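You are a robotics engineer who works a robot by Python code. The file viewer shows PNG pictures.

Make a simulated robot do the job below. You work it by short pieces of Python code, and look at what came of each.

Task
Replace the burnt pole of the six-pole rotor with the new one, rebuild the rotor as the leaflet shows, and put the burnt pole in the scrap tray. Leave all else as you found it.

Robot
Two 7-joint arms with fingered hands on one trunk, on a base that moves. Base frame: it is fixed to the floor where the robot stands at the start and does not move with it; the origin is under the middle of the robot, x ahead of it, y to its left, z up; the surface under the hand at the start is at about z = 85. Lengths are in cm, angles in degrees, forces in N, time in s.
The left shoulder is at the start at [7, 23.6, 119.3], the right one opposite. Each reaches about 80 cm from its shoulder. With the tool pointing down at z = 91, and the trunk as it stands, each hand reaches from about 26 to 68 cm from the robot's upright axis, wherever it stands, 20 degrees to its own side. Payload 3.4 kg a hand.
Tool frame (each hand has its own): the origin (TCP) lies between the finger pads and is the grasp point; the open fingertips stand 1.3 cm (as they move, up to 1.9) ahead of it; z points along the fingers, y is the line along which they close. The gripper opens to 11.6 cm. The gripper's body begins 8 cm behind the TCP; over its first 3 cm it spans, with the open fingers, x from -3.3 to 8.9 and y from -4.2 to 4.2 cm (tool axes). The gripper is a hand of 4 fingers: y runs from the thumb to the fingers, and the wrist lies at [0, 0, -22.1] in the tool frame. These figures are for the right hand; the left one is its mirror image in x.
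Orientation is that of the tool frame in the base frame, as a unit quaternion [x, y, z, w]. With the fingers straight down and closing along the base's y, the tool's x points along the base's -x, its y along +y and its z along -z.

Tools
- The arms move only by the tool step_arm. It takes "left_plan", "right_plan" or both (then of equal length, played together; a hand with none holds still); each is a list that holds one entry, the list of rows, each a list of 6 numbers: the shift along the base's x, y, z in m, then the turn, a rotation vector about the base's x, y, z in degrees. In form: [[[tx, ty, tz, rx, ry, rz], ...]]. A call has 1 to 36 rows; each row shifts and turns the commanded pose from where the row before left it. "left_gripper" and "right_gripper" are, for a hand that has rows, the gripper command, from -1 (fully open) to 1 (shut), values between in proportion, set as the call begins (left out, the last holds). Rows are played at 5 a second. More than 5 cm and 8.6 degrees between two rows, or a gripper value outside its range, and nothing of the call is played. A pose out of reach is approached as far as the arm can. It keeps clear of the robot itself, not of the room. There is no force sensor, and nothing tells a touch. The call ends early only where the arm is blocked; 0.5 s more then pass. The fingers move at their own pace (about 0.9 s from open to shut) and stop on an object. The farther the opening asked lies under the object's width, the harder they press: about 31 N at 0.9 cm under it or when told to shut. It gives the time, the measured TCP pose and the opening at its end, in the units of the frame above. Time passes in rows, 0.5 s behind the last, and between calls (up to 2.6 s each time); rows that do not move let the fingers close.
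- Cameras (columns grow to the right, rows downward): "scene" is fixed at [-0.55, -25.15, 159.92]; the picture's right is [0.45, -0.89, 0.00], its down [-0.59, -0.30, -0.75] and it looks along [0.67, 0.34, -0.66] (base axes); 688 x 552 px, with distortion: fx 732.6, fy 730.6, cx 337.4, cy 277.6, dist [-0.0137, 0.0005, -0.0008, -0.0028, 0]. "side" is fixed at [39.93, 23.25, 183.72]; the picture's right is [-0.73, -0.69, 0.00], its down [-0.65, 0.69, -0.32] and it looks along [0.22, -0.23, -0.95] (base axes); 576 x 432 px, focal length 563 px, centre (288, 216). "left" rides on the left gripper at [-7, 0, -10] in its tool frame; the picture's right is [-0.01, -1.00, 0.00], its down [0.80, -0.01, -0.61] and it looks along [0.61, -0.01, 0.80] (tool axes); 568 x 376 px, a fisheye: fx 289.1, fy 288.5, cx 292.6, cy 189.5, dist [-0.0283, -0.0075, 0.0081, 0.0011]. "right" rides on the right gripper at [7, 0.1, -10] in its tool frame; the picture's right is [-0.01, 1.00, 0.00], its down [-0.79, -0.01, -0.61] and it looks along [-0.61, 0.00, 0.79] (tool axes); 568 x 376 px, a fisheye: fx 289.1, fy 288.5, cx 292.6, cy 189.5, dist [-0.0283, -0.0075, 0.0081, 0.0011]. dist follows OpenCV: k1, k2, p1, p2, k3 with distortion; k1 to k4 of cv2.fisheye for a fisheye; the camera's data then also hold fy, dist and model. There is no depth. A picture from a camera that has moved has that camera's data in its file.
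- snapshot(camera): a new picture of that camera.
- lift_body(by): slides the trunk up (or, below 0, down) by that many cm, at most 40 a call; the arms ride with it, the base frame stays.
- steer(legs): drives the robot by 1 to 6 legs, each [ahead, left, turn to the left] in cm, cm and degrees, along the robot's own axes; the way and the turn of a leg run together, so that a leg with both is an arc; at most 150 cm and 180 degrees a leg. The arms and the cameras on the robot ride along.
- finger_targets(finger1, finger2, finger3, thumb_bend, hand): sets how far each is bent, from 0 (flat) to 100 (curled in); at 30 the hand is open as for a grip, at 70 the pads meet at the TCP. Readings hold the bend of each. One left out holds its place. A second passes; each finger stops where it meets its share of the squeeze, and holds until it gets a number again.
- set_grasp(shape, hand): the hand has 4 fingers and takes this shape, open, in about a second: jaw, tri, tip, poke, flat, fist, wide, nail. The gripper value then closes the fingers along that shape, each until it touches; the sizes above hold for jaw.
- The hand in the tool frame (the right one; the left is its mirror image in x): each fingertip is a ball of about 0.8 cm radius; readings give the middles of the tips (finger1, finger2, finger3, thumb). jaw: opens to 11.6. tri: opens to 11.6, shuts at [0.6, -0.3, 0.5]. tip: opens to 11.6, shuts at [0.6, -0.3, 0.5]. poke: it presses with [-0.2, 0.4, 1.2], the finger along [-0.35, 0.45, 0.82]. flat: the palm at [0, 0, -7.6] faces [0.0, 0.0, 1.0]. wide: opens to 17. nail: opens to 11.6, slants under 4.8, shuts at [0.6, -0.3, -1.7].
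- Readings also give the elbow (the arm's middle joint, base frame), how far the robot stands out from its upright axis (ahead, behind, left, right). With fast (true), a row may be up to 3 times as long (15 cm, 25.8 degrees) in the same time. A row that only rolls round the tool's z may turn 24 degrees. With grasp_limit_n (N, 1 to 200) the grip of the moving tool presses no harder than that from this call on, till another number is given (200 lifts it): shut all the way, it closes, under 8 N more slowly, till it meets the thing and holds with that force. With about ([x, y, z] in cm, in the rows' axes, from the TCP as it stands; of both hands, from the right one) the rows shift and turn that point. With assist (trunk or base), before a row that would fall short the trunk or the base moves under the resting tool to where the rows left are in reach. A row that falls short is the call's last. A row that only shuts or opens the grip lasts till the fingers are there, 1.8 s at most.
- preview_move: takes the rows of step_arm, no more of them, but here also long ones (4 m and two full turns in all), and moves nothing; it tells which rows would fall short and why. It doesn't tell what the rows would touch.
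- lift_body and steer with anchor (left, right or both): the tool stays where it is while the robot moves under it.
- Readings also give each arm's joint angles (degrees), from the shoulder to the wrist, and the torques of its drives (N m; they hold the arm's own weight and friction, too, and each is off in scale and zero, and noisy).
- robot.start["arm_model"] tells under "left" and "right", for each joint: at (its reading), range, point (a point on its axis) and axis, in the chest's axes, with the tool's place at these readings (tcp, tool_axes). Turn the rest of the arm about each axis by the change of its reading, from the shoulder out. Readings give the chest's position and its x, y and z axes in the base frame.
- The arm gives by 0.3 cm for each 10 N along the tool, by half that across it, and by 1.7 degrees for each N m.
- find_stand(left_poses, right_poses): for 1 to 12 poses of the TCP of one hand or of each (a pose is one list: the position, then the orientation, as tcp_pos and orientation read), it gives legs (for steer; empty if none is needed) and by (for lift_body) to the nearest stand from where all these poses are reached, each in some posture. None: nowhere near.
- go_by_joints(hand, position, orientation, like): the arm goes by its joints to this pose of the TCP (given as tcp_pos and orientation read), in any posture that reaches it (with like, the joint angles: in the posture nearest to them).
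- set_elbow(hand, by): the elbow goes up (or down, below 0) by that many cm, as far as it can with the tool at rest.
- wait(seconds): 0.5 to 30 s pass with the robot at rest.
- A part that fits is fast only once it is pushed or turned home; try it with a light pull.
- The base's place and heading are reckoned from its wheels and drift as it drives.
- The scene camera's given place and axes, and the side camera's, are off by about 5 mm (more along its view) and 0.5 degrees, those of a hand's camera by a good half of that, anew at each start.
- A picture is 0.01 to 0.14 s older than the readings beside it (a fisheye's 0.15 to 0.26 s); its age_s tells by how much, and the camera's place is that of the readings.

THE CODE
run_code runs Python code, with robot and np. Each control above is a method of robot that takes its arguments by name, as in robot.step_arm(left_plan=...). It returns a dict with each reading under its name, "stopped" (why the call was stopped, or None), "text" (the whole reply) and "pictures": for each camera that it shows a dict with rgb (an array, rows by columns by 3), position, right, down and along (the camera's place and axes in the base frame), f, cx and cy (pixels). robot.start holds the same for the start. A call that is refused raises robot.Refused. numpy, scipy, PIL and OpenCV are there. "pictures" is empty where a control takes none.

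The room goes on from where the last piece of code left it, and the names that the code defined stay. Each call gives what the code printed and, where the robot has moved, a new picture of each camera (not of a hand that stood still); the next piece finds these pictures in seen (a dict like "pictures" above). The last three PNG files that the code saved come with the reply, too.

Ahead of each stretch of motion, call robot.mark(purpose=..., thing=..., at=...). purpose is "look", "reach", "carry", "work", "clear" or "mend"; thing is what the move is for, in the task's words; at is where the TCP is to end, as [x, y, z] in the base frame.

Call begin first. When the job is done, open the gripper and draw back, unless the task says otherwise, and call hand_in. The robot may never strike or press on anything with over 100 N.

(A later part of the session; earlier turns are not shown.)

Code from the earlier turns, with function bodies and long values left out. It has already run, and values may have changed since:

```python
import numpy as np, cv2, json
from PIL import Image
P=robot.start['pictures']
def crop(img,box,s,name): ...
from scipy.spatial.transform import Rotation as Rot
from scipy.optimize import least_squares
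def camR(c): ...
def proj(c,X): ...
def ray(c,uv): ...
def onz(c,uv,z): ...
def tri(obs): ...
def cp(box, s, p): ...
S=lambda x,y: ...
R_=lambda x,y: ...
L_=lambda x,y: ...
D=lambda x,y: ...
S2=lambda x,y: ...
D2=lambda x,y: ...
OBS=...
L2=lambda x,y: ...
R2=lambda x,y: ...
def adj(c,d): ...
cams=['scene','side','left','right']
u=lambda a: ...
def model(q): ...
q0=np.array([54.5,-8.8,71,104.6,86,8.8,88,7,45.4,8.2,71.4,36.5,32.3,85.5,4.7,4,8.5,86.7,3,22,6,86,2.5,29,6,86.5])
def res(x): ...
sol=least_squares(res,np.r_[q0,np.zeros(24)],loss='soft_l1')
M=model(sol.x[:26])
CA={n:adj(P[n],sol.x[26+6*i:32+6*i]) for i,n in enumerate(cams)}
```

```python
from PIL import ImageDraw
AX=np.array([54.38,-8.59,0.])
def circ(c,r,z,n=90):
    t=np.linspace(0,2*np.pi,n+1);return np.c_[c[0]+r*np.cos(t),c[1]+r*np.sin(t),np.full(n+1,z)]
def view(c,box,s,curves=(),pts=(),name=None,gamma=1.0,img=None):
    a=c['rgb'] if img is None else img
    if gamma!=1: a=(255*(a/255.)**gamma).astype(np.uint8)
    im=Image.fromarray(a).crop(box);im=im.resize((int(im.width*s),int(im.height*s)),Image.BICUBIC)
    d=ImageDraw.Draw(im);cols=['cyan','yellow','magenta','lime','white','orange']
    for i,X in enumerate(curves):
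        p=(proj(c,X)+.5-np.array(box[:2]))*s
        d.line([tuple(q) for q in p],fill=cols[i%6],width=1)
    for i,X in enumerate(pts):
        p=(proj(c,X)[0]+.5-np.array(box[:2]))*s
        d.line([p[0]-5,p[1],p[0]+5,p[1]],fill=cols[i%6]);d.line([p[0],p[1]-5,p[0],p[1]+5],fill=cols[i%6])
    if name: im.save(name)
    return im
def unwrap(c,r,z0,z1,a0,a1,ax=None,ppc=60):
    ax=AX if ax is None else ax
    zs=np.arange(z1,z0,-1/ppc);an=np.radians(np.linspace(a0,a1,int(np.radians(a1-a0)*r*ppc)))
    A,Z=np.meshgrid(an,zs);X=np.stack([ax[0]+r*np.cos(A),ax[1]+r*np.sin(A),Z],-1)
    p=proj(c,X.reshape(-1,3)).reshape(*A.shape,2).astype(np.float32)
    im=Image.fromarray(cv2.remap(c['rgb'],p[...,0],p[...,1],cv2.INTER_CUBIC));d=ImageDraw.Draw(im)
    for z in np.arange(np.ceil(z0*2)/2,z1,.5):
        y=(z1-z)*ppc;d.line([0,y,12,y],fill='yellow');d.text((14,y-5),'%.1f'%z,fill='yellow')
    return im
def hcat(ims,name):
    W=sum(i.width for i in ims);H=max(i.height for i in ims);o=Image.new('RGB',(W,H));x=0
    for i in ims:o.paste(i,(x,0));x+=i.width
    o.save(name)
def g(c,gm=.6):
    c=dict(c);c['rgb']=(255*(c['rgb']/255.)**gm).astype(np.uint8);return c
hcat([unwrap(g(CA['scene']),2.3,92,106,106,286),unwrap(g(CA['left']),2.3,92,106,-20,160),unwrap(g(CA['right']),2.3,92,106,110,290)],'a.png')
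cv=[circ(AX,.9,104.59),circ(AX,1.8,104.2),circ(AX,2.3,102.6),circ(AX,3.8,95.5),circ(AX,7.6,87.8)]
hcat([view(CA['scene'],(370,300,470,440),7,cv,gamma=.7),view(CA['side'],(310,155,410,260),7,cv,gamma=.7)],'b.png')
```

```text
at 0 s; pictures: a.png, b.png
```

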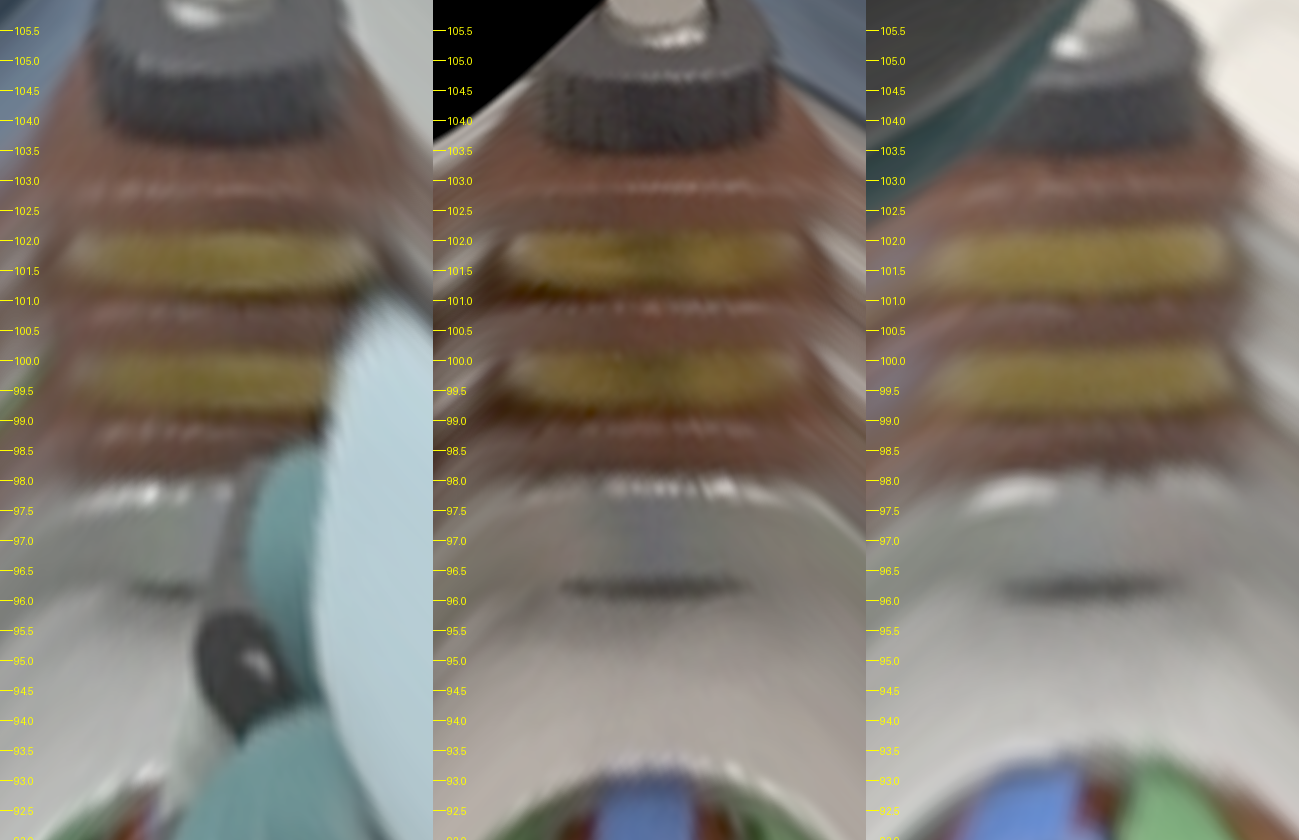

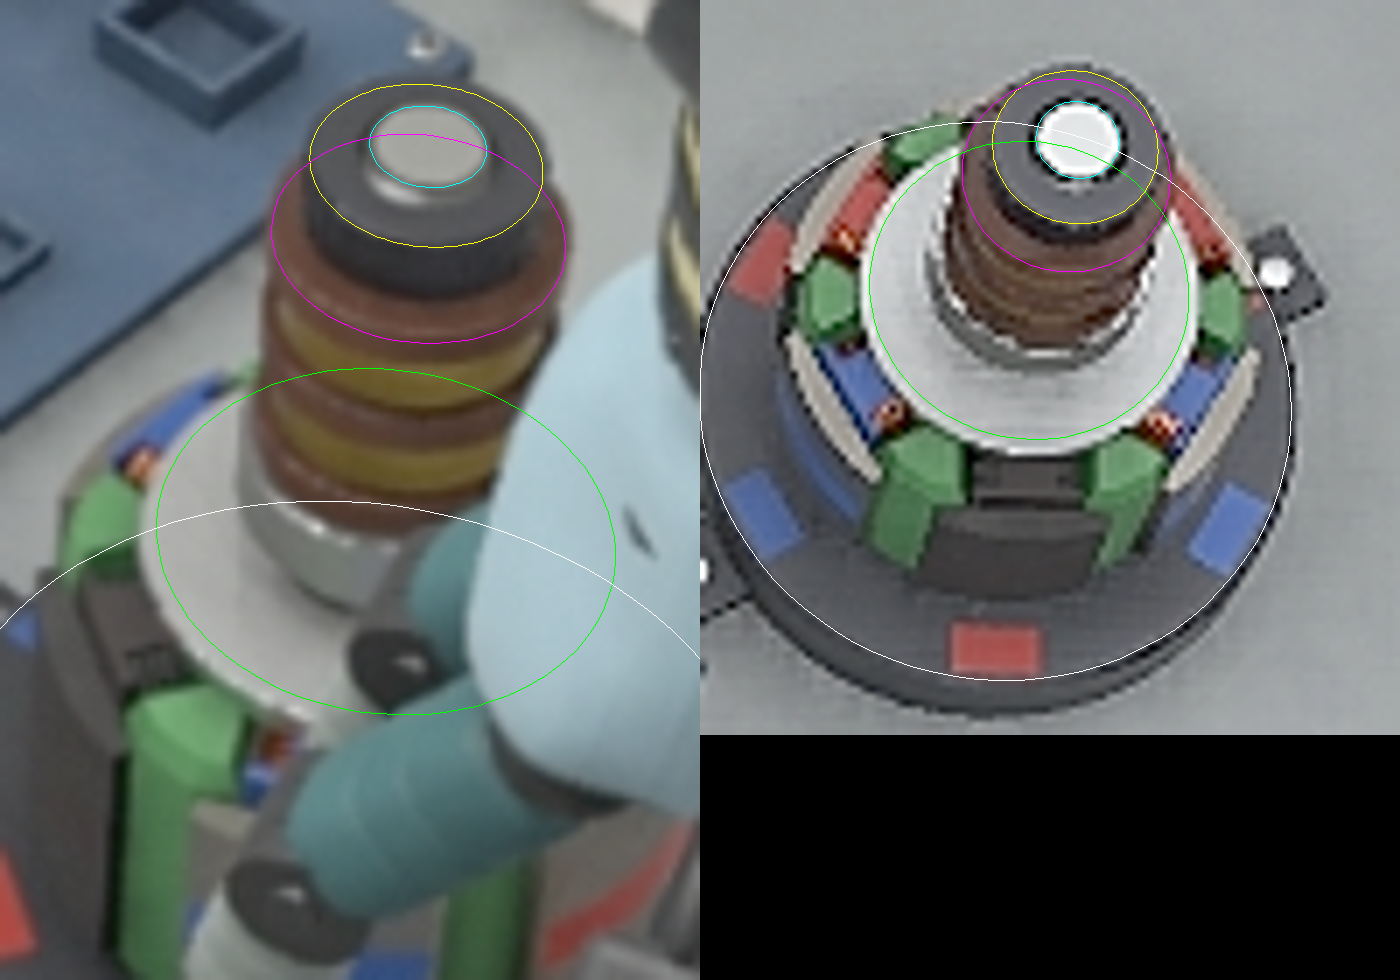

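```python
def plane(c,O,e1,e2,r1,r2,ppc=50,grid=1,gamma=.7,lab=''):
    a=np.arange(r1[0],r1[1],1/ppc);b=np.arange(r2[1],r2[0],-1/ppc)
    A,B=np.meshgrid(a,b);X=np.asarray(O,float)+A[...,None]*np.asarray(e1)+B[...,None]*np.asarray(e2)
    p=proj(c,X.reshape(-1,3)).reshape(*A.shape,2).astype(np.float32)
    rgb=(255*(c['rgb']/255.)**gamma).astype(np.uint8)
    im=Image.fromarray(cv2.remap(rgb,p[...,0],p[...,1],cv2.INTER_CUBIC));d=ImageDraw.Draw(im)
    if grid:
        for x in np.arange(np.ceil(r1[0]/grid)*grid,r1[1],grid):
            d.text(((x-r1[0])*ppc+2,0),'%g'%x,fill='yellow')
            for y in np.arange(np.ceil(r2[0]/grid)*grid,r2[1],grid):
                px,py=(x-r1[0])*ppc,(r2[1]-y)*ppc;d.line([px-3,py,px+3,py],fill='yellow');d.line([px,py-3,px,py+3],fill='yellow')
        for y in np.arange(np.ceil(r2[0]/grid)*grid,r2[1],grid): d.text((0,(r2[1]-y)*ppc),'%g'%y,fill='yellow')
    d.text((30,15),lab,fill='white')
    return im
def grid(rows,name):
    W=max(sum(i.width for i in r) for r in rows);H=sum(max(i.height for i in r) for r in rows);o=Image.new('RGB',(W,H));y=0
    for r in rows:
        x=0
        for i in r:o.paste(i,(x,y));x+=i.width
        y+=max(i.height for i in r)
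    o.save(name)
AB=131.34; er=u(AB); et=u(AB+90); Z=np.array([0,0,1.])
for nm,z in(('a.png',95.2),('b.png',94.2),('c.png',93.4)):
    ims=[plane(CA[n],AX+z*Z,et,-er,(-6.5,6.5),(-7,2),50,lab=n+str(z)) for n in cams]
    grid([ims[:2],ims[2:]],nm)
```

```text
at 0 s; pictures: a.png, b.png, c.png
```

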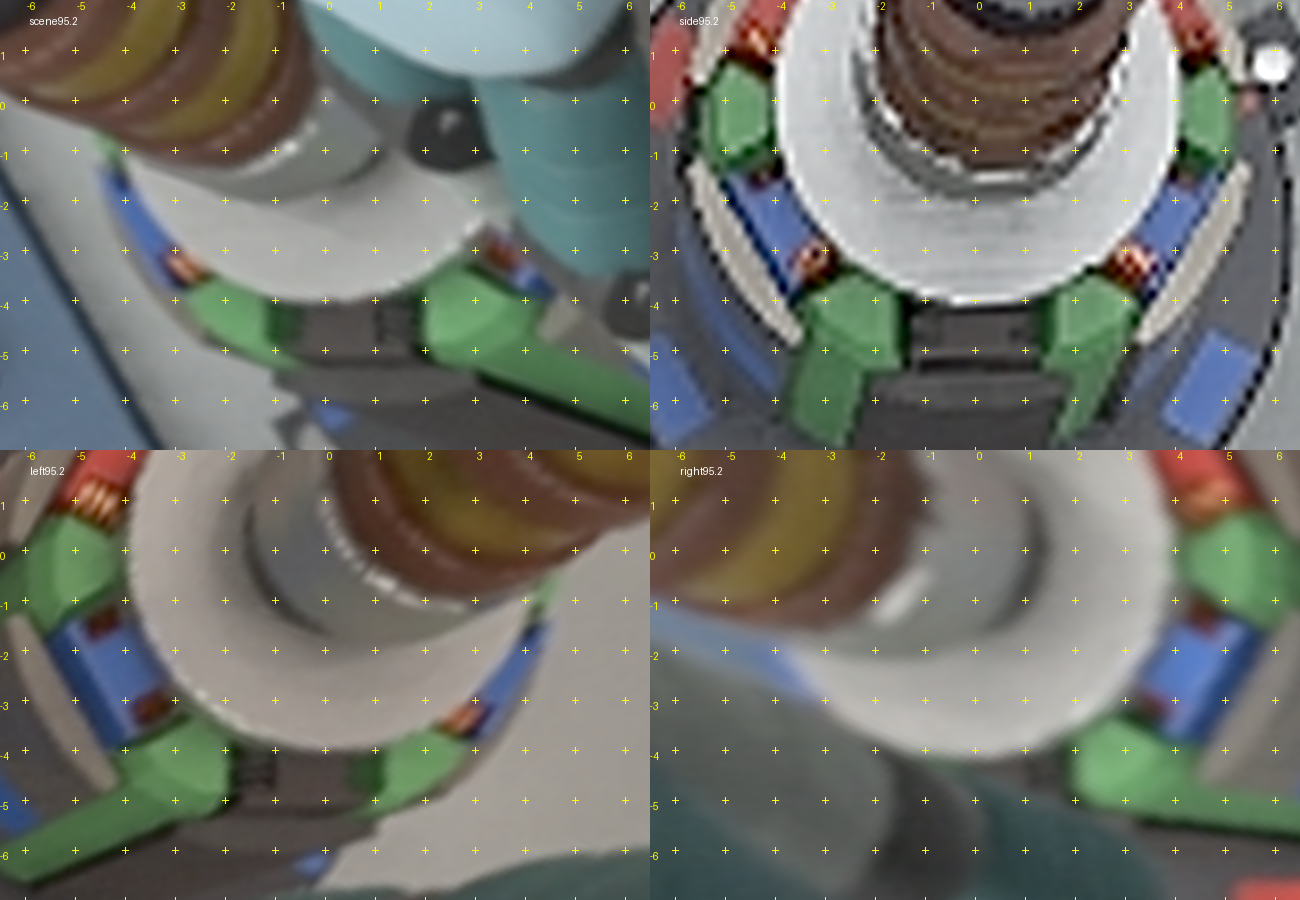

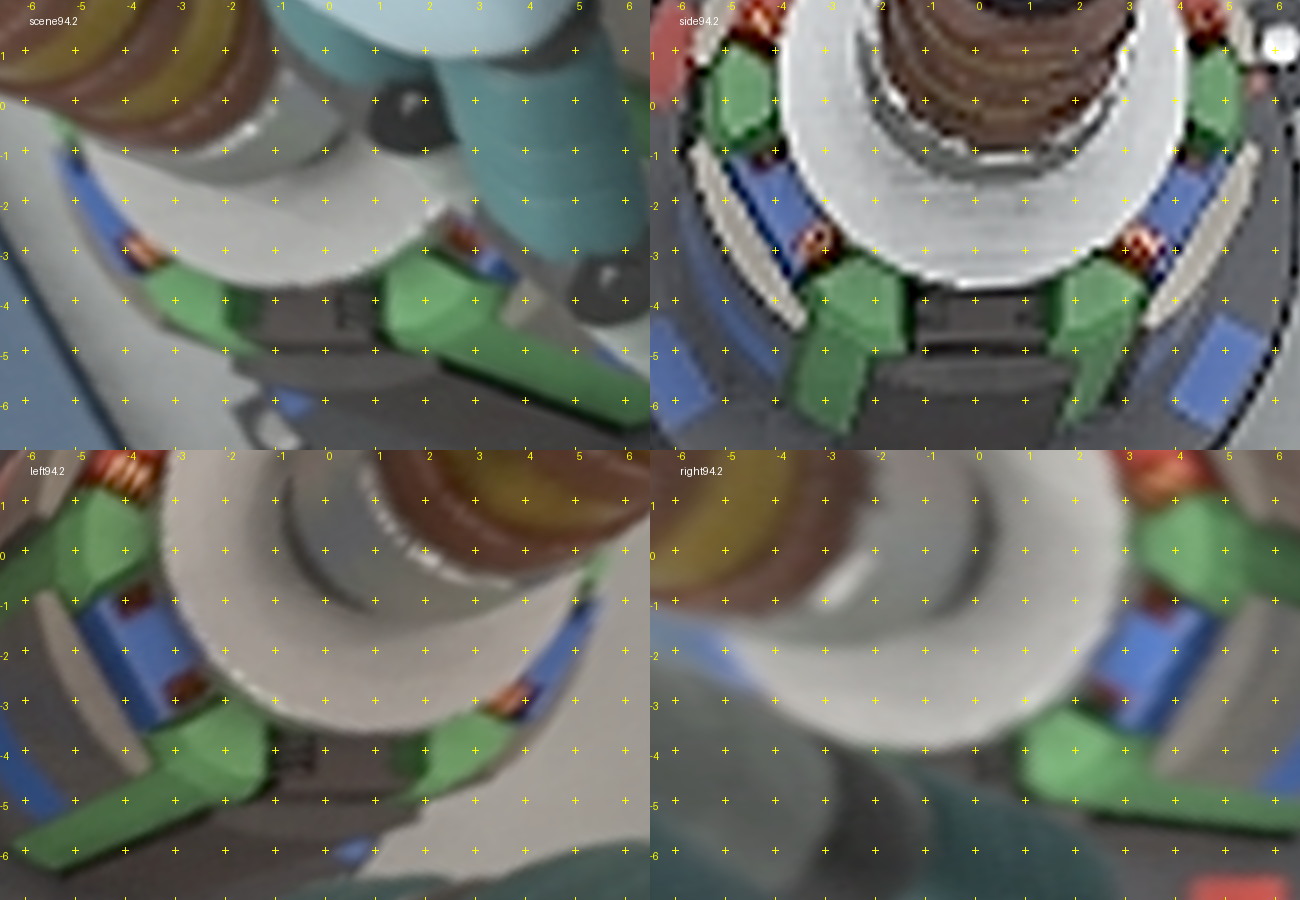

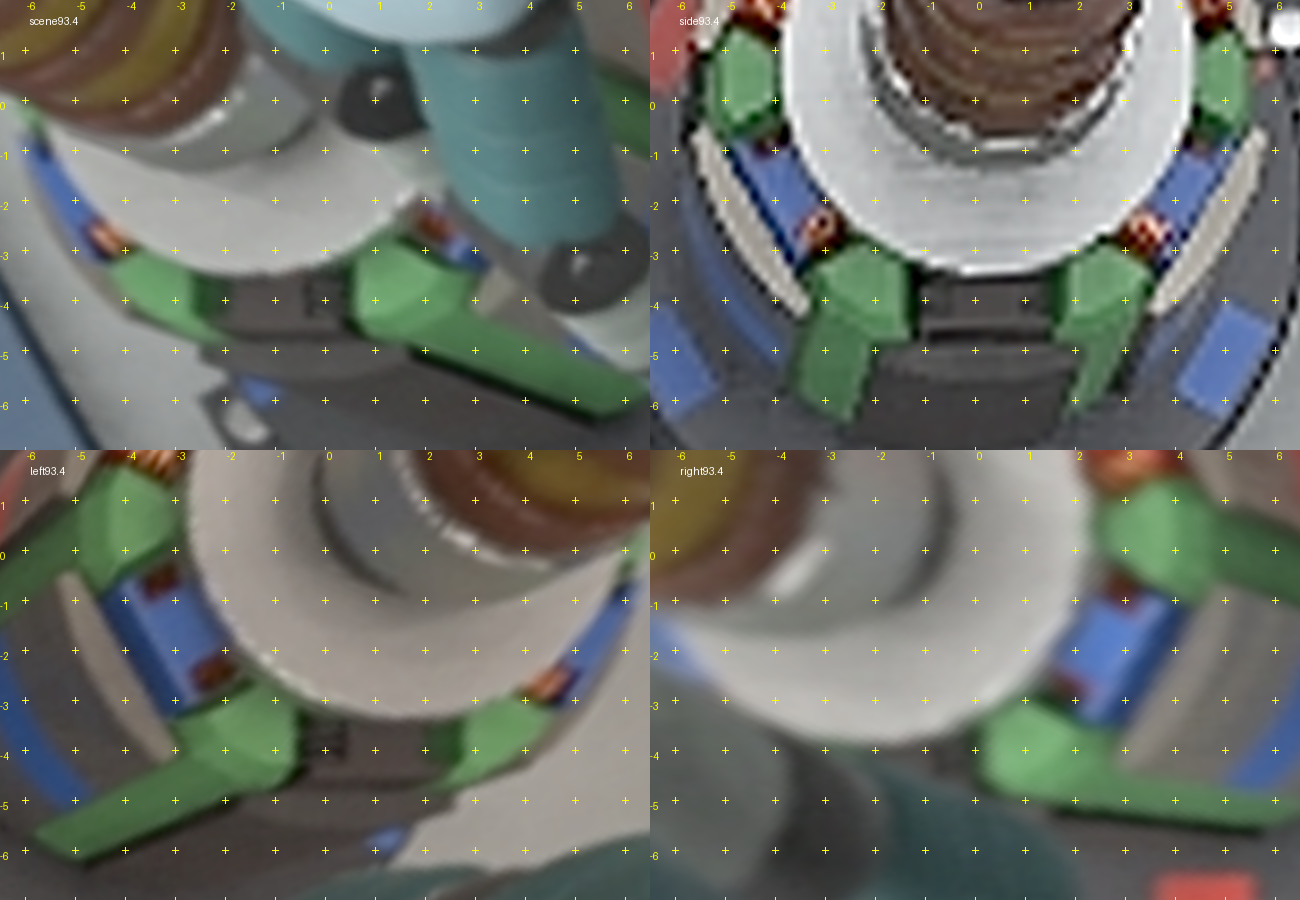

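```python
ef=u(-18.75);ee=u(71.25)
tf=lambda X:np.array([np.dot(X,ef),np.dot(X,ee),X[2]]).round(1)
sd=CA['side'];rc=CA['right']
for n,a,b in(('t1',(274,38),(288,288)),('t2',(329,17),(230,271)),('t3',(353,59),(220,304)),('t4',(296,84),(274,318))):
    print(n,onz(sd,a,87.8).round(1),tf(onz(sd,a,87.8)))
for p in((230,271),(288,286),(220,304),(274,316)): print(onz(rc,p,87.8).round(1))
for p in((200,410),(330,335),(500,240)): print('edge',tf(onz(sd,p,85.3)))
for p in((358,432),(380,395),(410,358),(432,348),(460,350),(500,378),(560,430)): print('base',onz(sd,p,28).round(1))
crop(P['side']['rgb'],(260,5,370,100),8,'a.png')
crop(P['scene']['rgb'],(80,300,380,552),3,'b.png')
AM=robot.start['arm_model']
def fk(h,q,full=False):
    m=AM[h];Rm=np.eye(3);t=np.zeros(3);pts=[]
    for i in range(7):
        p=np.array(m['point'][i]);a=np.array(m['axis'][i]);a=a/np.linalg.norm(a)
        pts.append(Rm@p+t)
        Ri=Rot.from_rotvec(a*np.radians(q[i]-m['at'][i])).as_matrix()
        t=Rm@(p-Ri@p)+t;Rm=Rm@Ri
    X=Rm@np.array(m['tcp'])+t;T=Rm@np.array(m['tool_axes']).T
    return (X,T,pts) if full else (X,T)
def ik(h,X,T,stand,q0=None,w=0.01):
    bx,by,hd,cz=stand;Rb=Rot.from_euler('z',hd,degrees=True).as_matrix()
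    Xc=Rb.T@(np.array(X)-[bx,by,cz]);Tc=Rb.T@T;rg=np.array(AM[h]['range']);mid=rg.mean(1);hw=(rg[:,1]-rg[:,0])/2
    q0=np.array(AM[h]['at']) if q0 is None else np.array(q0)
    def r(q):
        x,t=fk(h,q);return np.r_[x-Xc,Rot.from_matrix(t@Tc.T).as_rotvec()*30,w*((q-mid)/hw)**3]
    s=least_squares(r,np.clip(q0,rg[:,0]+1,rg[:,1]-1),bounds=(rg[:,0],rg[:,1]))
    return s.x,np.linalg.norm(s.fun[:6])
T0=np.diag([-1.,1,-1])
def Ty(yaw,tilt=0,taz=0):
    # yaw about z from start orientation; wrist leans by tilt toward azimuth taz
    return Rot.from_rotvec(np.radians(tilt)*u(taz+90)).as_matrix()@Rot.from_euler('z',yaw,degrees=True).as_matrix()@T0
```

```text
t1 [ 90.  -25.5  87.8] [93.4  4.8 87.8]
t2 [ 85.4 -36.8  87.8] [92.7 -7.4 87.8]
t3 [ 75.2 -32.7  87.8] [81.7 -6.8 87.8]
t4 [ 79.5 -20.8  87.8] [82.   5.9 87.8]
[ 72.5 -31.9  87.8]
[ 77.2 -21.2  87.8]
[ 85.6 -36.6  87.8]
[ 90.5 -24.7  87.8]
edge [36.4 48.1 85.3]
edge [37.  23.2 85.3]
edge [ 37.5 -12.3  85.3]
base [22.4 15.6 28. ]
base [24.2  4.8 28. ]
base [24.5 -8.  28. ]
base [ 21.8 -14.1  28. ]
base [ 16.  -18.9  28. ]
base [  3.8 -20.4  28. ]
base [-15.2 -20.6  28. ]
at 0 s; pictures: a.png, b.png
```

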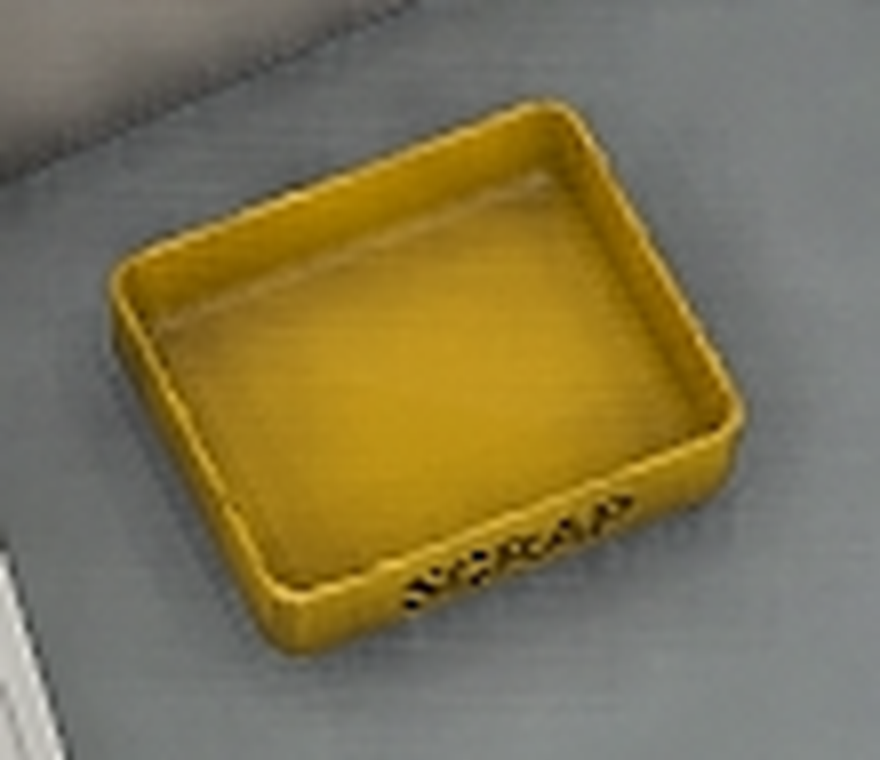

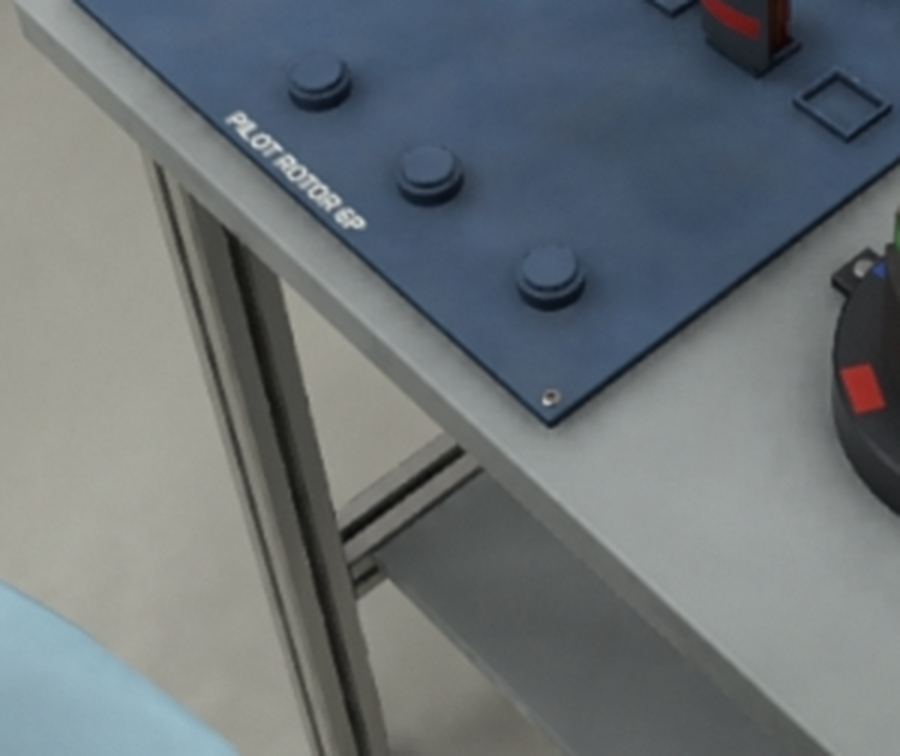

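```python
sc=CA['scene'];lc=CA['left']
def onpl(c,uv,n,d0):
    d=ray(c,uv);return c['position']+d*(d0-np.dot(n,c['position']))/np.dot(n,d)
B=lambda x,y:cp((80,300),3,(x,y))
for e0 in(50,53,56):
    print(e0,'shelf corner',tf(onpl(sc,B(375,552),ee,e0)),'leg',tf(onpl(sc,B(145,160),ee,e0)),tf(onpl(sc,B(355,600),ee,e0)))
print('table corner',tf(onz(sc,B(18,5),85.3)))
T_=lambda x,y:cp((260,5),8,(x,y))
crop(P['right']['rgb'],(205,260,305,330),10,'a.png')
crop(P['scene']['rgb'],(165,90,335,280),6,'b.png')
crop(P['side']['rgb'],(455,120,576,255),8,'c.png')
```

```text
50 shelf corner [44.4 50.  39.9] leg [37.  50.  81.7] [42.3 50.  36.7]
53 shelf corner [45.9 53.  35. ] leg [38.2 53.  78.5] [43.7 53.  31.7]
56 shelf corner [47.4 56.  30.1] leg [39.4 56.  75.3] [45.1 56.  26.7]
table corner [37.  60.2 85.3]
at 0 s; pictures: a.png, b.png, c.png
```

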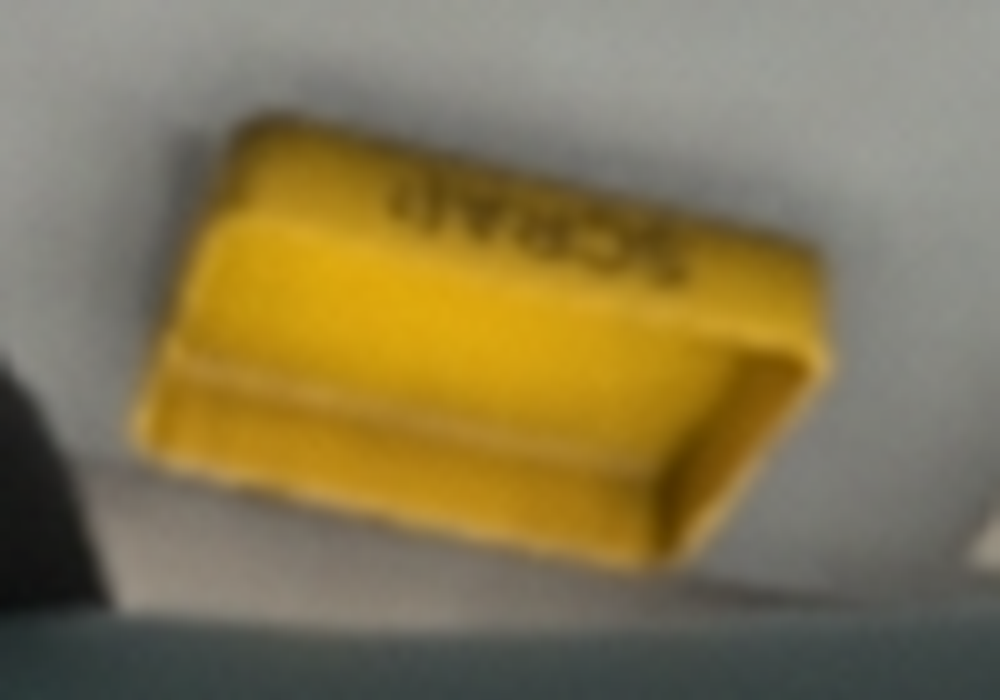

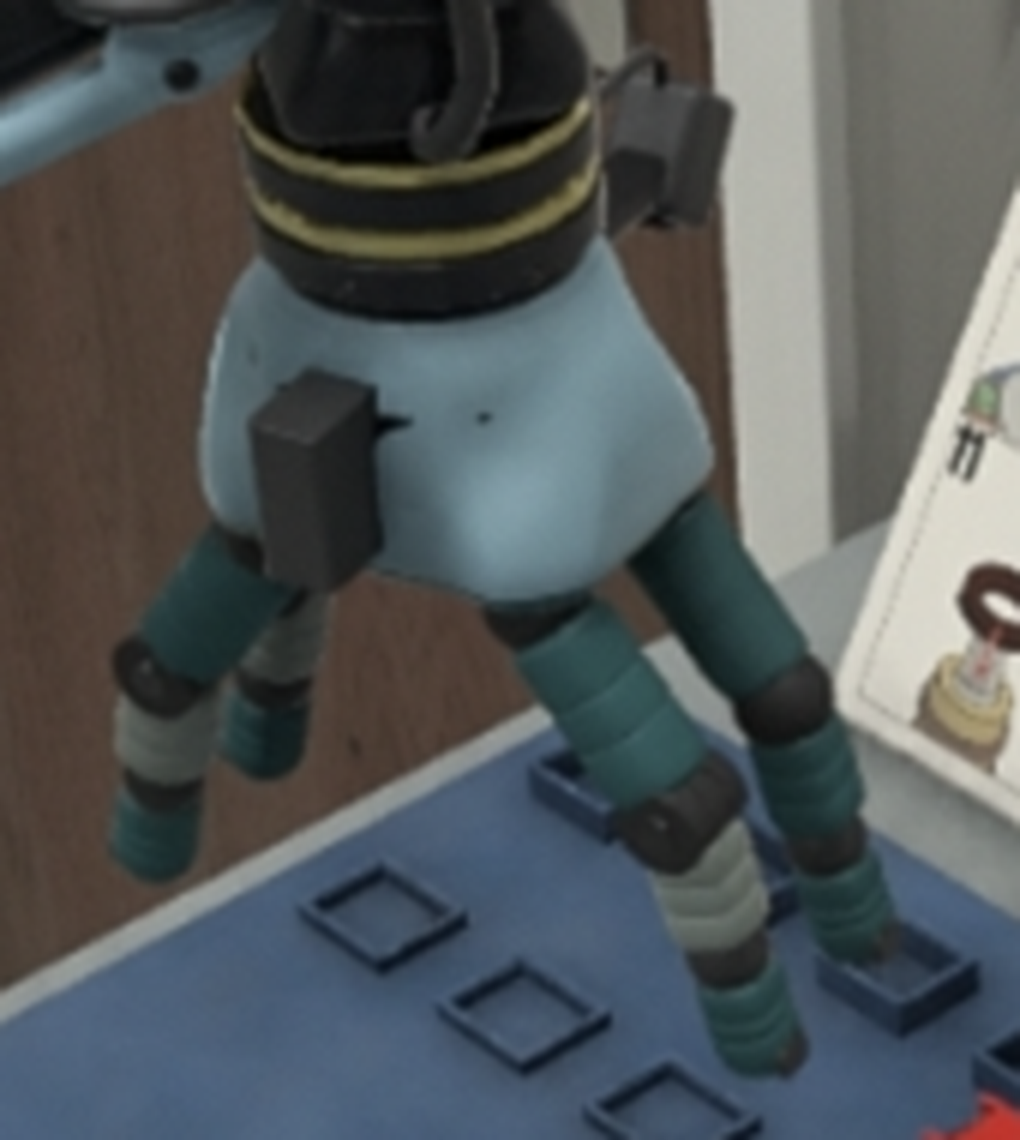

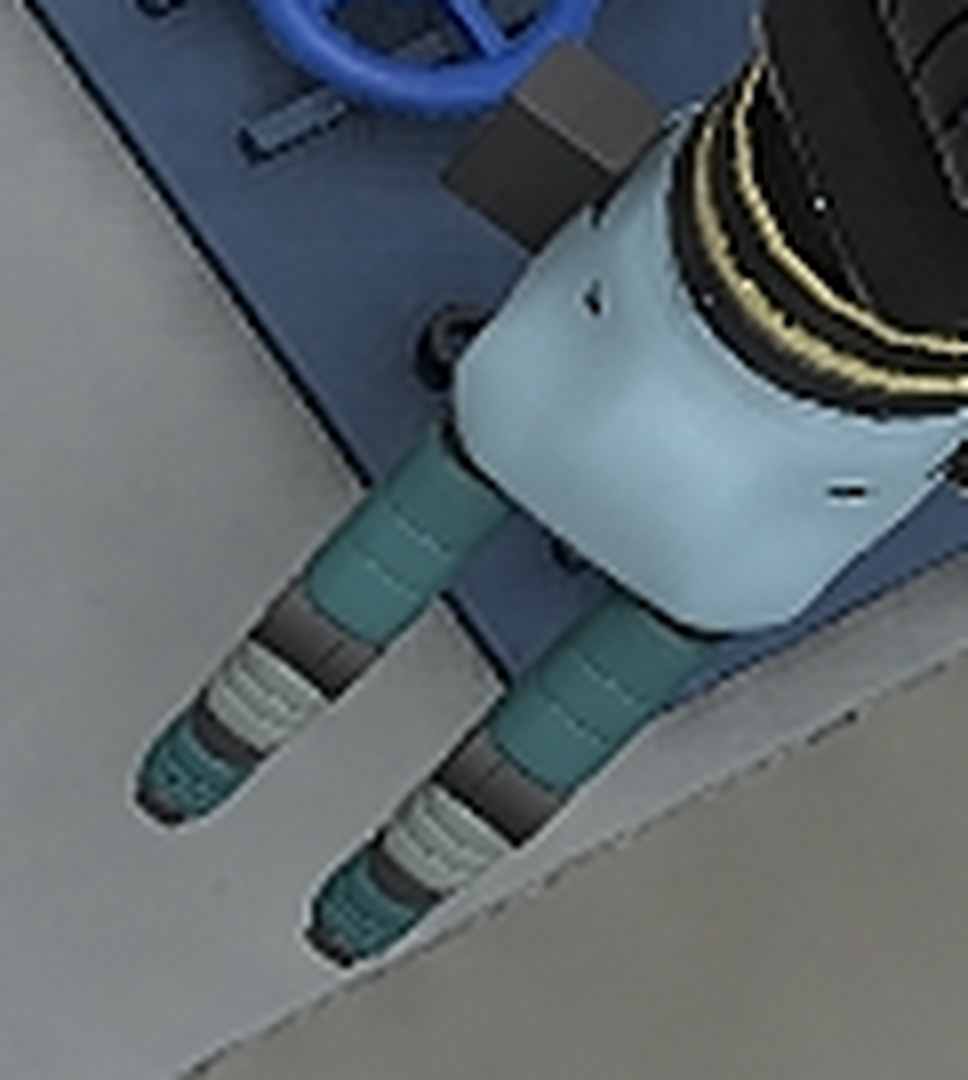

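```python
R3=lambda x,y:cp((205,260),10,(x,y))
for a,b in(((122,272),(660,567)),((555,103),(138,440)),((738,420),(225,228)),((290,595),(825,352))):
    X,r=tri([(sd,T_(*a)),(rc,R3(*b))]);print(X.round(1),tf(X),r)
st=robot.start
O=np.array(st['left_tcp_pos']);Tl=Rot.from_quat(st['left_orientation']).as_matrix()
ims=[plane(sc,O+Tl[:,0]*x,-Tl[:,1],-Tl[:,2],(-9,9),(-3,16),38,lab='x=%g'%x) for x in(1.9,3.3)]
hcat(ims,'a.png')
O=np.array(st['right_tcp_pos']);Tr=Rot.from_quat(st['right_orientation']).as_matrix()
hcat([plane(sd,O+Tr[:,1]*y,Tr[:,0],-Tr[:,2],(-9,9),(-3,16),38,lab='y=%g'%y) for y in(0,1)],'b.png')
poses={'cap_hi':([54.4,-8.6,109],Ty(131)),'plate':([54.4,-8.6,96],Ty(131)),'peg3':([50.5,11.7,87],Ty(131)),'peg1':([56,27.7,87],Ty(131)),
'mid':([63,25,87],Ty(131)),'new':([67.7,10.6,92],Ty(161)),'ws6':([73.3,2.4,92],Ty(161)),'ws5':([75.3,8,92],Ty(161)),'tray':([80,-27,92],Ty(131,40,140))}
for f0,e0,hd in((12,-4,-19),(14,-8,-19),(14,-4,-30),(14,0,-40)):
  for cz in (128,134):
    b=f0*ef+e0*ee;print(f0,e0,hd,cz,b.round(1))
    for k,(X,T) in poses.items():
        q,e=ik('left',X,T,(b[0],b[1],hd,cz),[50,20,-50,80,-90,90,60],w=.05);print('   ',k,q.round(0),round(e,1))
```

```text
[ 89.6 -25.4  88.2] [93.   4.8 88.2] [array([ 0.3, -0.5]), array([ 0.4, -0.2])]
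[ 85.4 -36.9  87.8] [92.7 -7.5 87.8] [array([ 0.4, -0.5]), array([ 0.5, -0.2])]
[ 75.6 -32.9  88.2] [82.2 -6.8 88.2] [array([ 0.6, -0.9]), array([ 0.9, -0.4])]
[ 80.3 -21.5  88. ] [82.9  5.5 88. ] [array([-0. ,  0.1]), array([-0. ,  0.1])]
12 -4 -19 128 [10.1 -7.6  0. ]
    cap_hi [ 107.   43. -103.  112.  -79.   84.  127.] 0.0
    plate [  81.   42.  -98.  109. -101.   79.  128.] 0.0
    peg3 [  31.   80.  -67.  123. -119.   67.  108.] 0.0
    peg1 [  8.  95. -47. 104. -95.  51.  74.] 0.0
    mid [ 40.  80. -68.  90. -99.  64.  70.] 0.0
    new [  68.   62.  -86.   87. -100.   75.  116.] 0.0
    ws6 [ 75.  41. -91.  63. -95.  75. 114.] 0.0
    ws5 [ 74.  44. -90.  58. -94.  75. 105.] 0.0
    tray [  70.   -1.  -91.   25. -106.   32.   93.] 0.0
12 -4 -19 134 [10.1 -7.6  0. ]
    cap_hi [  95.   43. -101.  112.  -89.   82.  128.] 0.0
    plate [  70.   41.  -95.  104. -109.   77.  126.] 0.0
    peg3 [  28.   73.  -70.  114. -125.   62.  107.] 0.0
    peg1 [  16.   85.  -59.   95. -101.   49.   73.] 0.0
    mid [  38.   73.  -72.   80. -100.   57.   68.] 0.0
    new [  60.   57.  -84.   80. -103.   69.  114.] 0.0
    ws6 [ 68.  35. -89.  54. -98.  70. 110.] 0.0
    ws5 [ 67.  38. -87.  48. -96.  69. 100.] 0.0
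    tray [  62.   -8.  -72.   11. -117.   26.   80.] 1.7
14 -8 -19 128 [ 10.7 -12.1   0. ]
    cap_hi [ 106.   53. -101.  119.  -81.   87.  125.] 0.0
    plate [  78.   52.  -95.  116. -103.   80.  125.] 0.0
    peg3 [  15.   88.  -54.  124. -116.   60.  102.] 0.0
    peg1 [  7.  99. -52. 100. -87.  45.  64.] 0.0
    mid [ 32.  83. -61.  87. -95.  61.  63.] 0.0
    new [ 64.  68. -82.  89. -99.  74. 111.] 0.0
    ws6 [ 74.  48. -90.  69. -96.  75. 111.] 0.0
    ws5 [ 73.  51. -88.  62. -94.  75. 101.] 0.0
    tray [  69.   15.  -90.   49. -118.   35.  106.] 0.0
14 -8 -19 134 [ 10.7 -12.1   0. ]
    cap_hi [ 93.  53. -99. 119. -91.  83. 126.] 0.0
    plate [  66.   50.  -92.  111. -112.   77.  124.] 0.0
    peg3 [  18.   79.  -63.  115. -123.   56.  102.] 0.0
    peg1 [ 10.  88. -57.  91. -94.  44.  64.] 0.0
    mid [ 33.  76. -68.  77. -96.  55.  61.] 0.0
    new [  57.   63.  -81.   82. -102.   68.  110.] 0.0
    ws6 [ 66.  43. -88.  60. -98.  69. 108.] 0.0
    ws5 [ 65.  45. -86.  52. -96.  69.  98.] 0.0
    tray [  64.    6.  -91.   30. -110.   26.   93.] 0.0
14 -4 -30 128 [12.  -8.3  0. ]
    cap_hi [104.  64. -99. 128. -83.  89. 135.] 0.0
    plate [  71.   62.  -90.  125. -106.   82.  135.] 0.0
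    peg3 [  16.  100.  -67.  133. -122.   48.  119.] 0.0
    peg1 [  7. 113. -70. 111. -81.  26.  69.] 0.0
    mid [  7. 103. -57. 100. -81.  40.  69.] 0.0
    new [ 40.  84. -62. 103. -99.  70. 120.] 0.0
    ws6 [ 66.  66. -83.  85. -99.  74. 121.] 0.0
    ws5 [ 63.  70. -80.  80. -96.  74. 112.] 0.0
    tray [  64.   31.  -83.   67. -134.   42.  122.] 0.0
14 -4 -30 134 [12.  -8.3  0. ]
    cap_hi [ 89.  64. -95. 128. -94.  86. 135.] 0.0
    plate [  58.   59.  -85.  119. -116.   78.  133.] 0.0
    peg3 [   5.   89.  -61.  123. -130.   46.  121.] 0.0
    peg1 [  0. 102. -66. 102. -88.  24.  74.] 0.0
    mid [  7.  92. -58.  91. -88.  39.  70.] 0.0
    new [  37.   79.  -66.   96. -103.   63.  119.] 0.0
    ws6 [  58.   61.  -81.   78. -102.   68.  119.] 0.0
    ws5 [ 56.  65. -79.  73. -98.  67. 110.] 0.0
    tray [  59.   25.  -84.   55. -135.   33.  120.] 0.0
14 0 -40 128 [13.3 -4.5  0. ]
    cap_hi [101.  72. -95. 135. -84.  92. 143.] 0.0
    plate [  63.   70.  -82.  131. -109.   83.  143.] 0.0
    peg3 [  30.  106.  -89.  140. -132.   44.  133.] 0.0
    peg1 [ -4. 120. -77. 118. -75.   7.  72.] 0.0
    mid [  6. 114. -72. 109. -74.  24.  72.] 0.0
    new [ -37.   62.   27.  113. -115.   86.  120.] 0.0
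    ws6 [ 51.  79. -70.  97. -99.  72. 129.] 0.0
    ws5 [ 41.  85. -62.  93. -95.  69. 119.] 0.0
    tray [  55.   42.  -73.   78. -142.   47.  129.] 0.0
14 0 -40 134 [13.3 -4.5  0. ]
    cap_hi [ 83.  72. -90. 135. -95.  87. 143.] 0.0
    plate [  48.   66.  -77.  125. -119.   79.  141.] 0.0
    peg3 [  13.   95.  -79.  129. -141.   41.  141.] 0.0
    peg1 [   3.  107.  -83.  109. -103.   10.   96.] 0.0
    mid [ -1. 102. -68. 100. -82.  22.  77.] 0.0
    new [  11.   92.  -51.  106. -100.   52.  129.] 0.0
    ws6 [  44.   74.  -70.   90. -103.   66.  128.] 0.0
    ws5 [ 39.  79. -67.  86. -98.  63. 118.] 0.0
    tray [  50.   36.  -72.   67. -147.   40.  129.] 0.0
at 0 s; pictures: a.png, b.png
```

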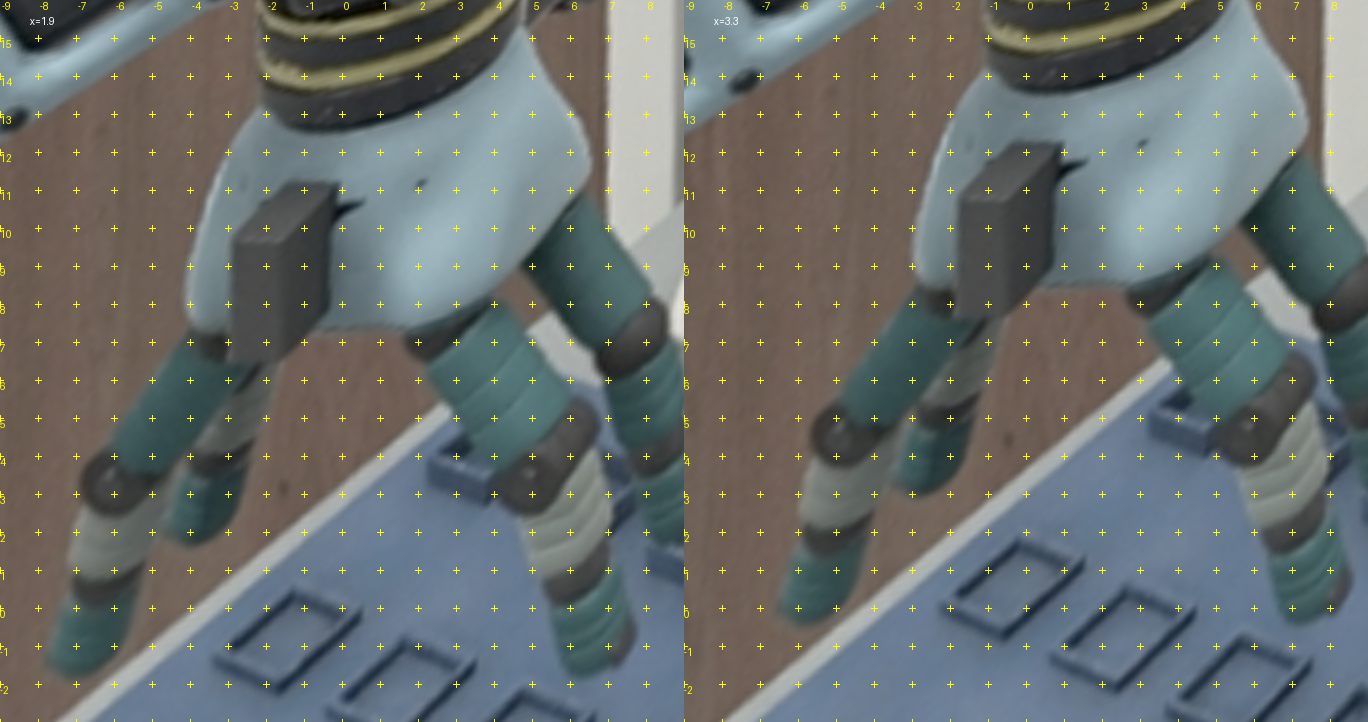

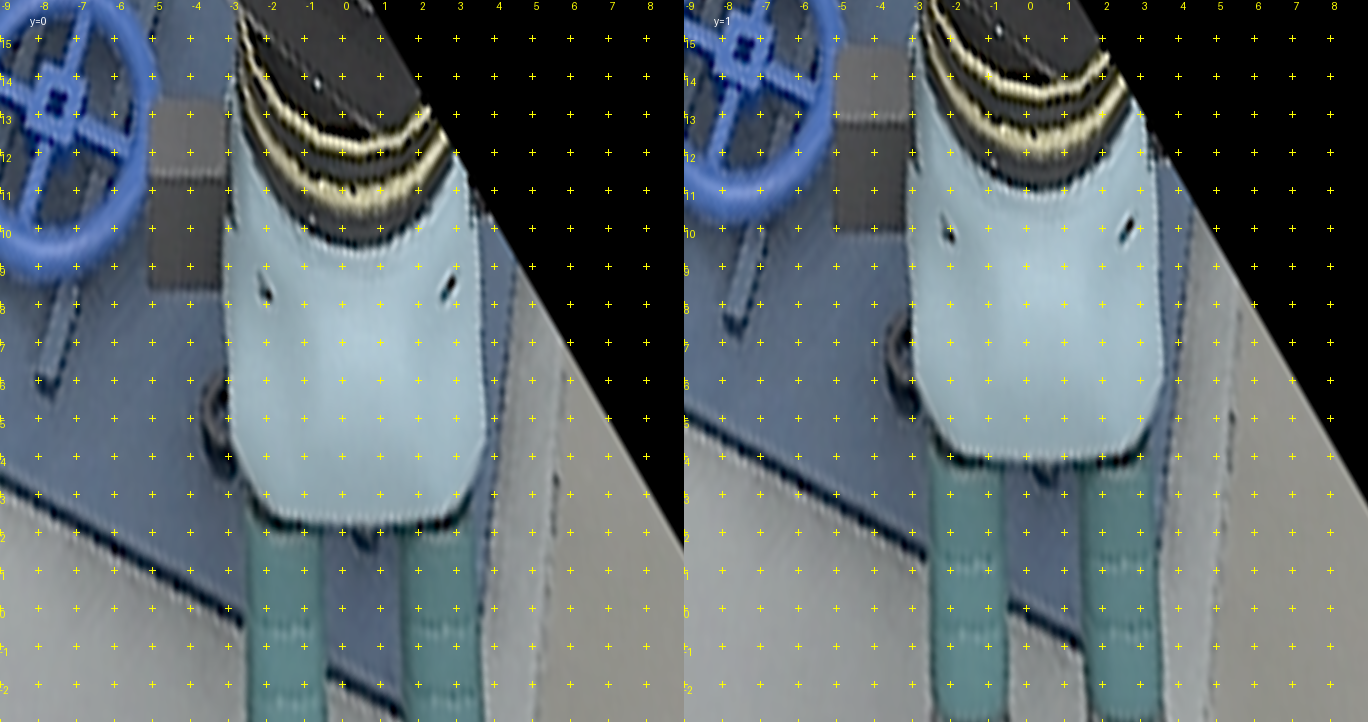

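```python
LOG=[]
def show(r,h='left'):
    print('t',r['time'],'stop',r['stopped'],'pos',r[h+'_tcp_pos'],'ori',r[h+'_orientation'],'w',r[h+'_gripper_width'])
    print('  tips',r[h+'_fingertips'],'bend',r[h+'_bend'])
    print('  q',r[h+'_joint angles'],'tau',r[h+'_joint torques'],'chest',r['chest position'],'base',r['robot x, y, heading'])
robot.mark(purpose='reach',thing='rotor cap',at=[54.4,-8.6,104.5])
r=robot.lift_body(by=9);show(r)
r=robot.steer(legs=[[13.5,-3.7,-30]]);show(r);show(r,'right');print(r['text'])
```

```text
t 1.6 stop None pos [54.16, 13.93, 118.17] ori [0.0, 1.0, 0.001, 0.0] w 11.59
  tips [[-1.92, 6.65, 0.56], [1.89, 6.57, 0.46], [1.95, -6.61, 0.52], [-1.91, -6.62, 0.49]] bend [30.0, 30.0, 30.0, 30.0]
  q [91.1, 26.0, -69.1, 74.8, -94.9, 111.0, -42.0] tau [19.27, -0.12, 7.28, 0.9, 0.39, 0.0, 0.09] chest [0.28, -0.07, 128.35] base [0.2, -0.18, -0.0]
t 4.2 stop None pos [65.67, -21.43, 118.38] ori [0.257, 0.966, 0.001, 0.0] w 11.59
  tips [[-1.92, 6.65, 0.56], [1.89, 6.57, 0.46], [1.95, -6.61, 0.52], [-1.91, -6.62, 0.49]] bend [30.0, 30.0, 30.0, 30.0]
  q [91.3, 26.1, -69.0, 74.8, -94.8, 111.1, -41.9] tau [18.34, -0.97, 7.5, 0.89, 0.32, 0.04, -0.02] chest [11.96, -6.97, 128.26] base [11.69, -6.7, -29.6]
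t 4.2 stop None pos [33.31, -41.74, 118.53] ori [0.255, 0.967, 0.001, -0.001] w 11.59
  tips [[1.87, 6.6, 0.48], [-1.98, 6.62, 0.53], [-1.87, -6.61, 0.53], [1.89, -6.51, 0.47]] bend [30.0, 30.0, 30.0, 30.0]
  q [-24.3, 130.5, 43.7, 125.6, 126.8, -78.6, -34.6] tau [7.76, 3.87, 4.19, -3.07, -0.02, -0.09, -0.02] chest [11.96, -6.97, 128.26] base [11.69, -6.7, -29.6]
time: 4.2
left_tcp_pos: [65.67, -21.43, 118.38]
left_orientation: [0.257, 0.966, 0.001, 0.0]
left_gripper_width: 11.59
left_shape: jaw
left_bend: [30.0, 30.0, 30.0, 30.0]
left_fingertips: [[-1.92, 6.65, 0.56], [1.89, 6.57, 0.46], [1.95, -6.61, 0.52], [-1.91, -6.62, 0.49]]
left_joint angles: [91.3, 26.1, -69.0, 74.8, -94.8, 111.1, -41.9]
left_joint torques: [18.34, -0.97, 7.5, 0.89, 0.32, 0.04, -0.02]
left_elbow: [56.44, 6.02, 129.75]
right_tcp_pos: [33.31, -41.74, 118.53]
right_orientation: [0.255, 0.967, 0.001, -0.001]
right_gripper_width: 11.59
right_shape: jaw
right_bend: [30.0, 30.0, 30.0, 30.0]
right_fingertips: [[1.87, 6.6, 0.48], [-1.98, 6.62, 0.53], [-1.87, -6.61, 0.53], [1.89, -6.51, 0.47]]
right_joint angles: [-24.3, 130.5, 43.7, 125.6, 126.8, -78.6, -34.6]
right_joint torques: [7.76, 3.87, 4.19, -3.07, -0.02, -0.09, -0.02]
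right_elbow: [4.95, -52.73, 145.23]
trunk travel left (down, up): [-79.0, 15.0]
robot x, y, heading: [11.69, -6.7, -29.6]
stands out: [63.7, 26.3, 40.7, 50.5]
chest position: [11.96, -6.97, 128.26]
chest axes: [[0.869, -0.4948, -0.0023], [0.4948, 0.869, 0.0001], [0.002, -0.0013, 1.0]]
at 4 s; pictures: scene, right, left, side
```

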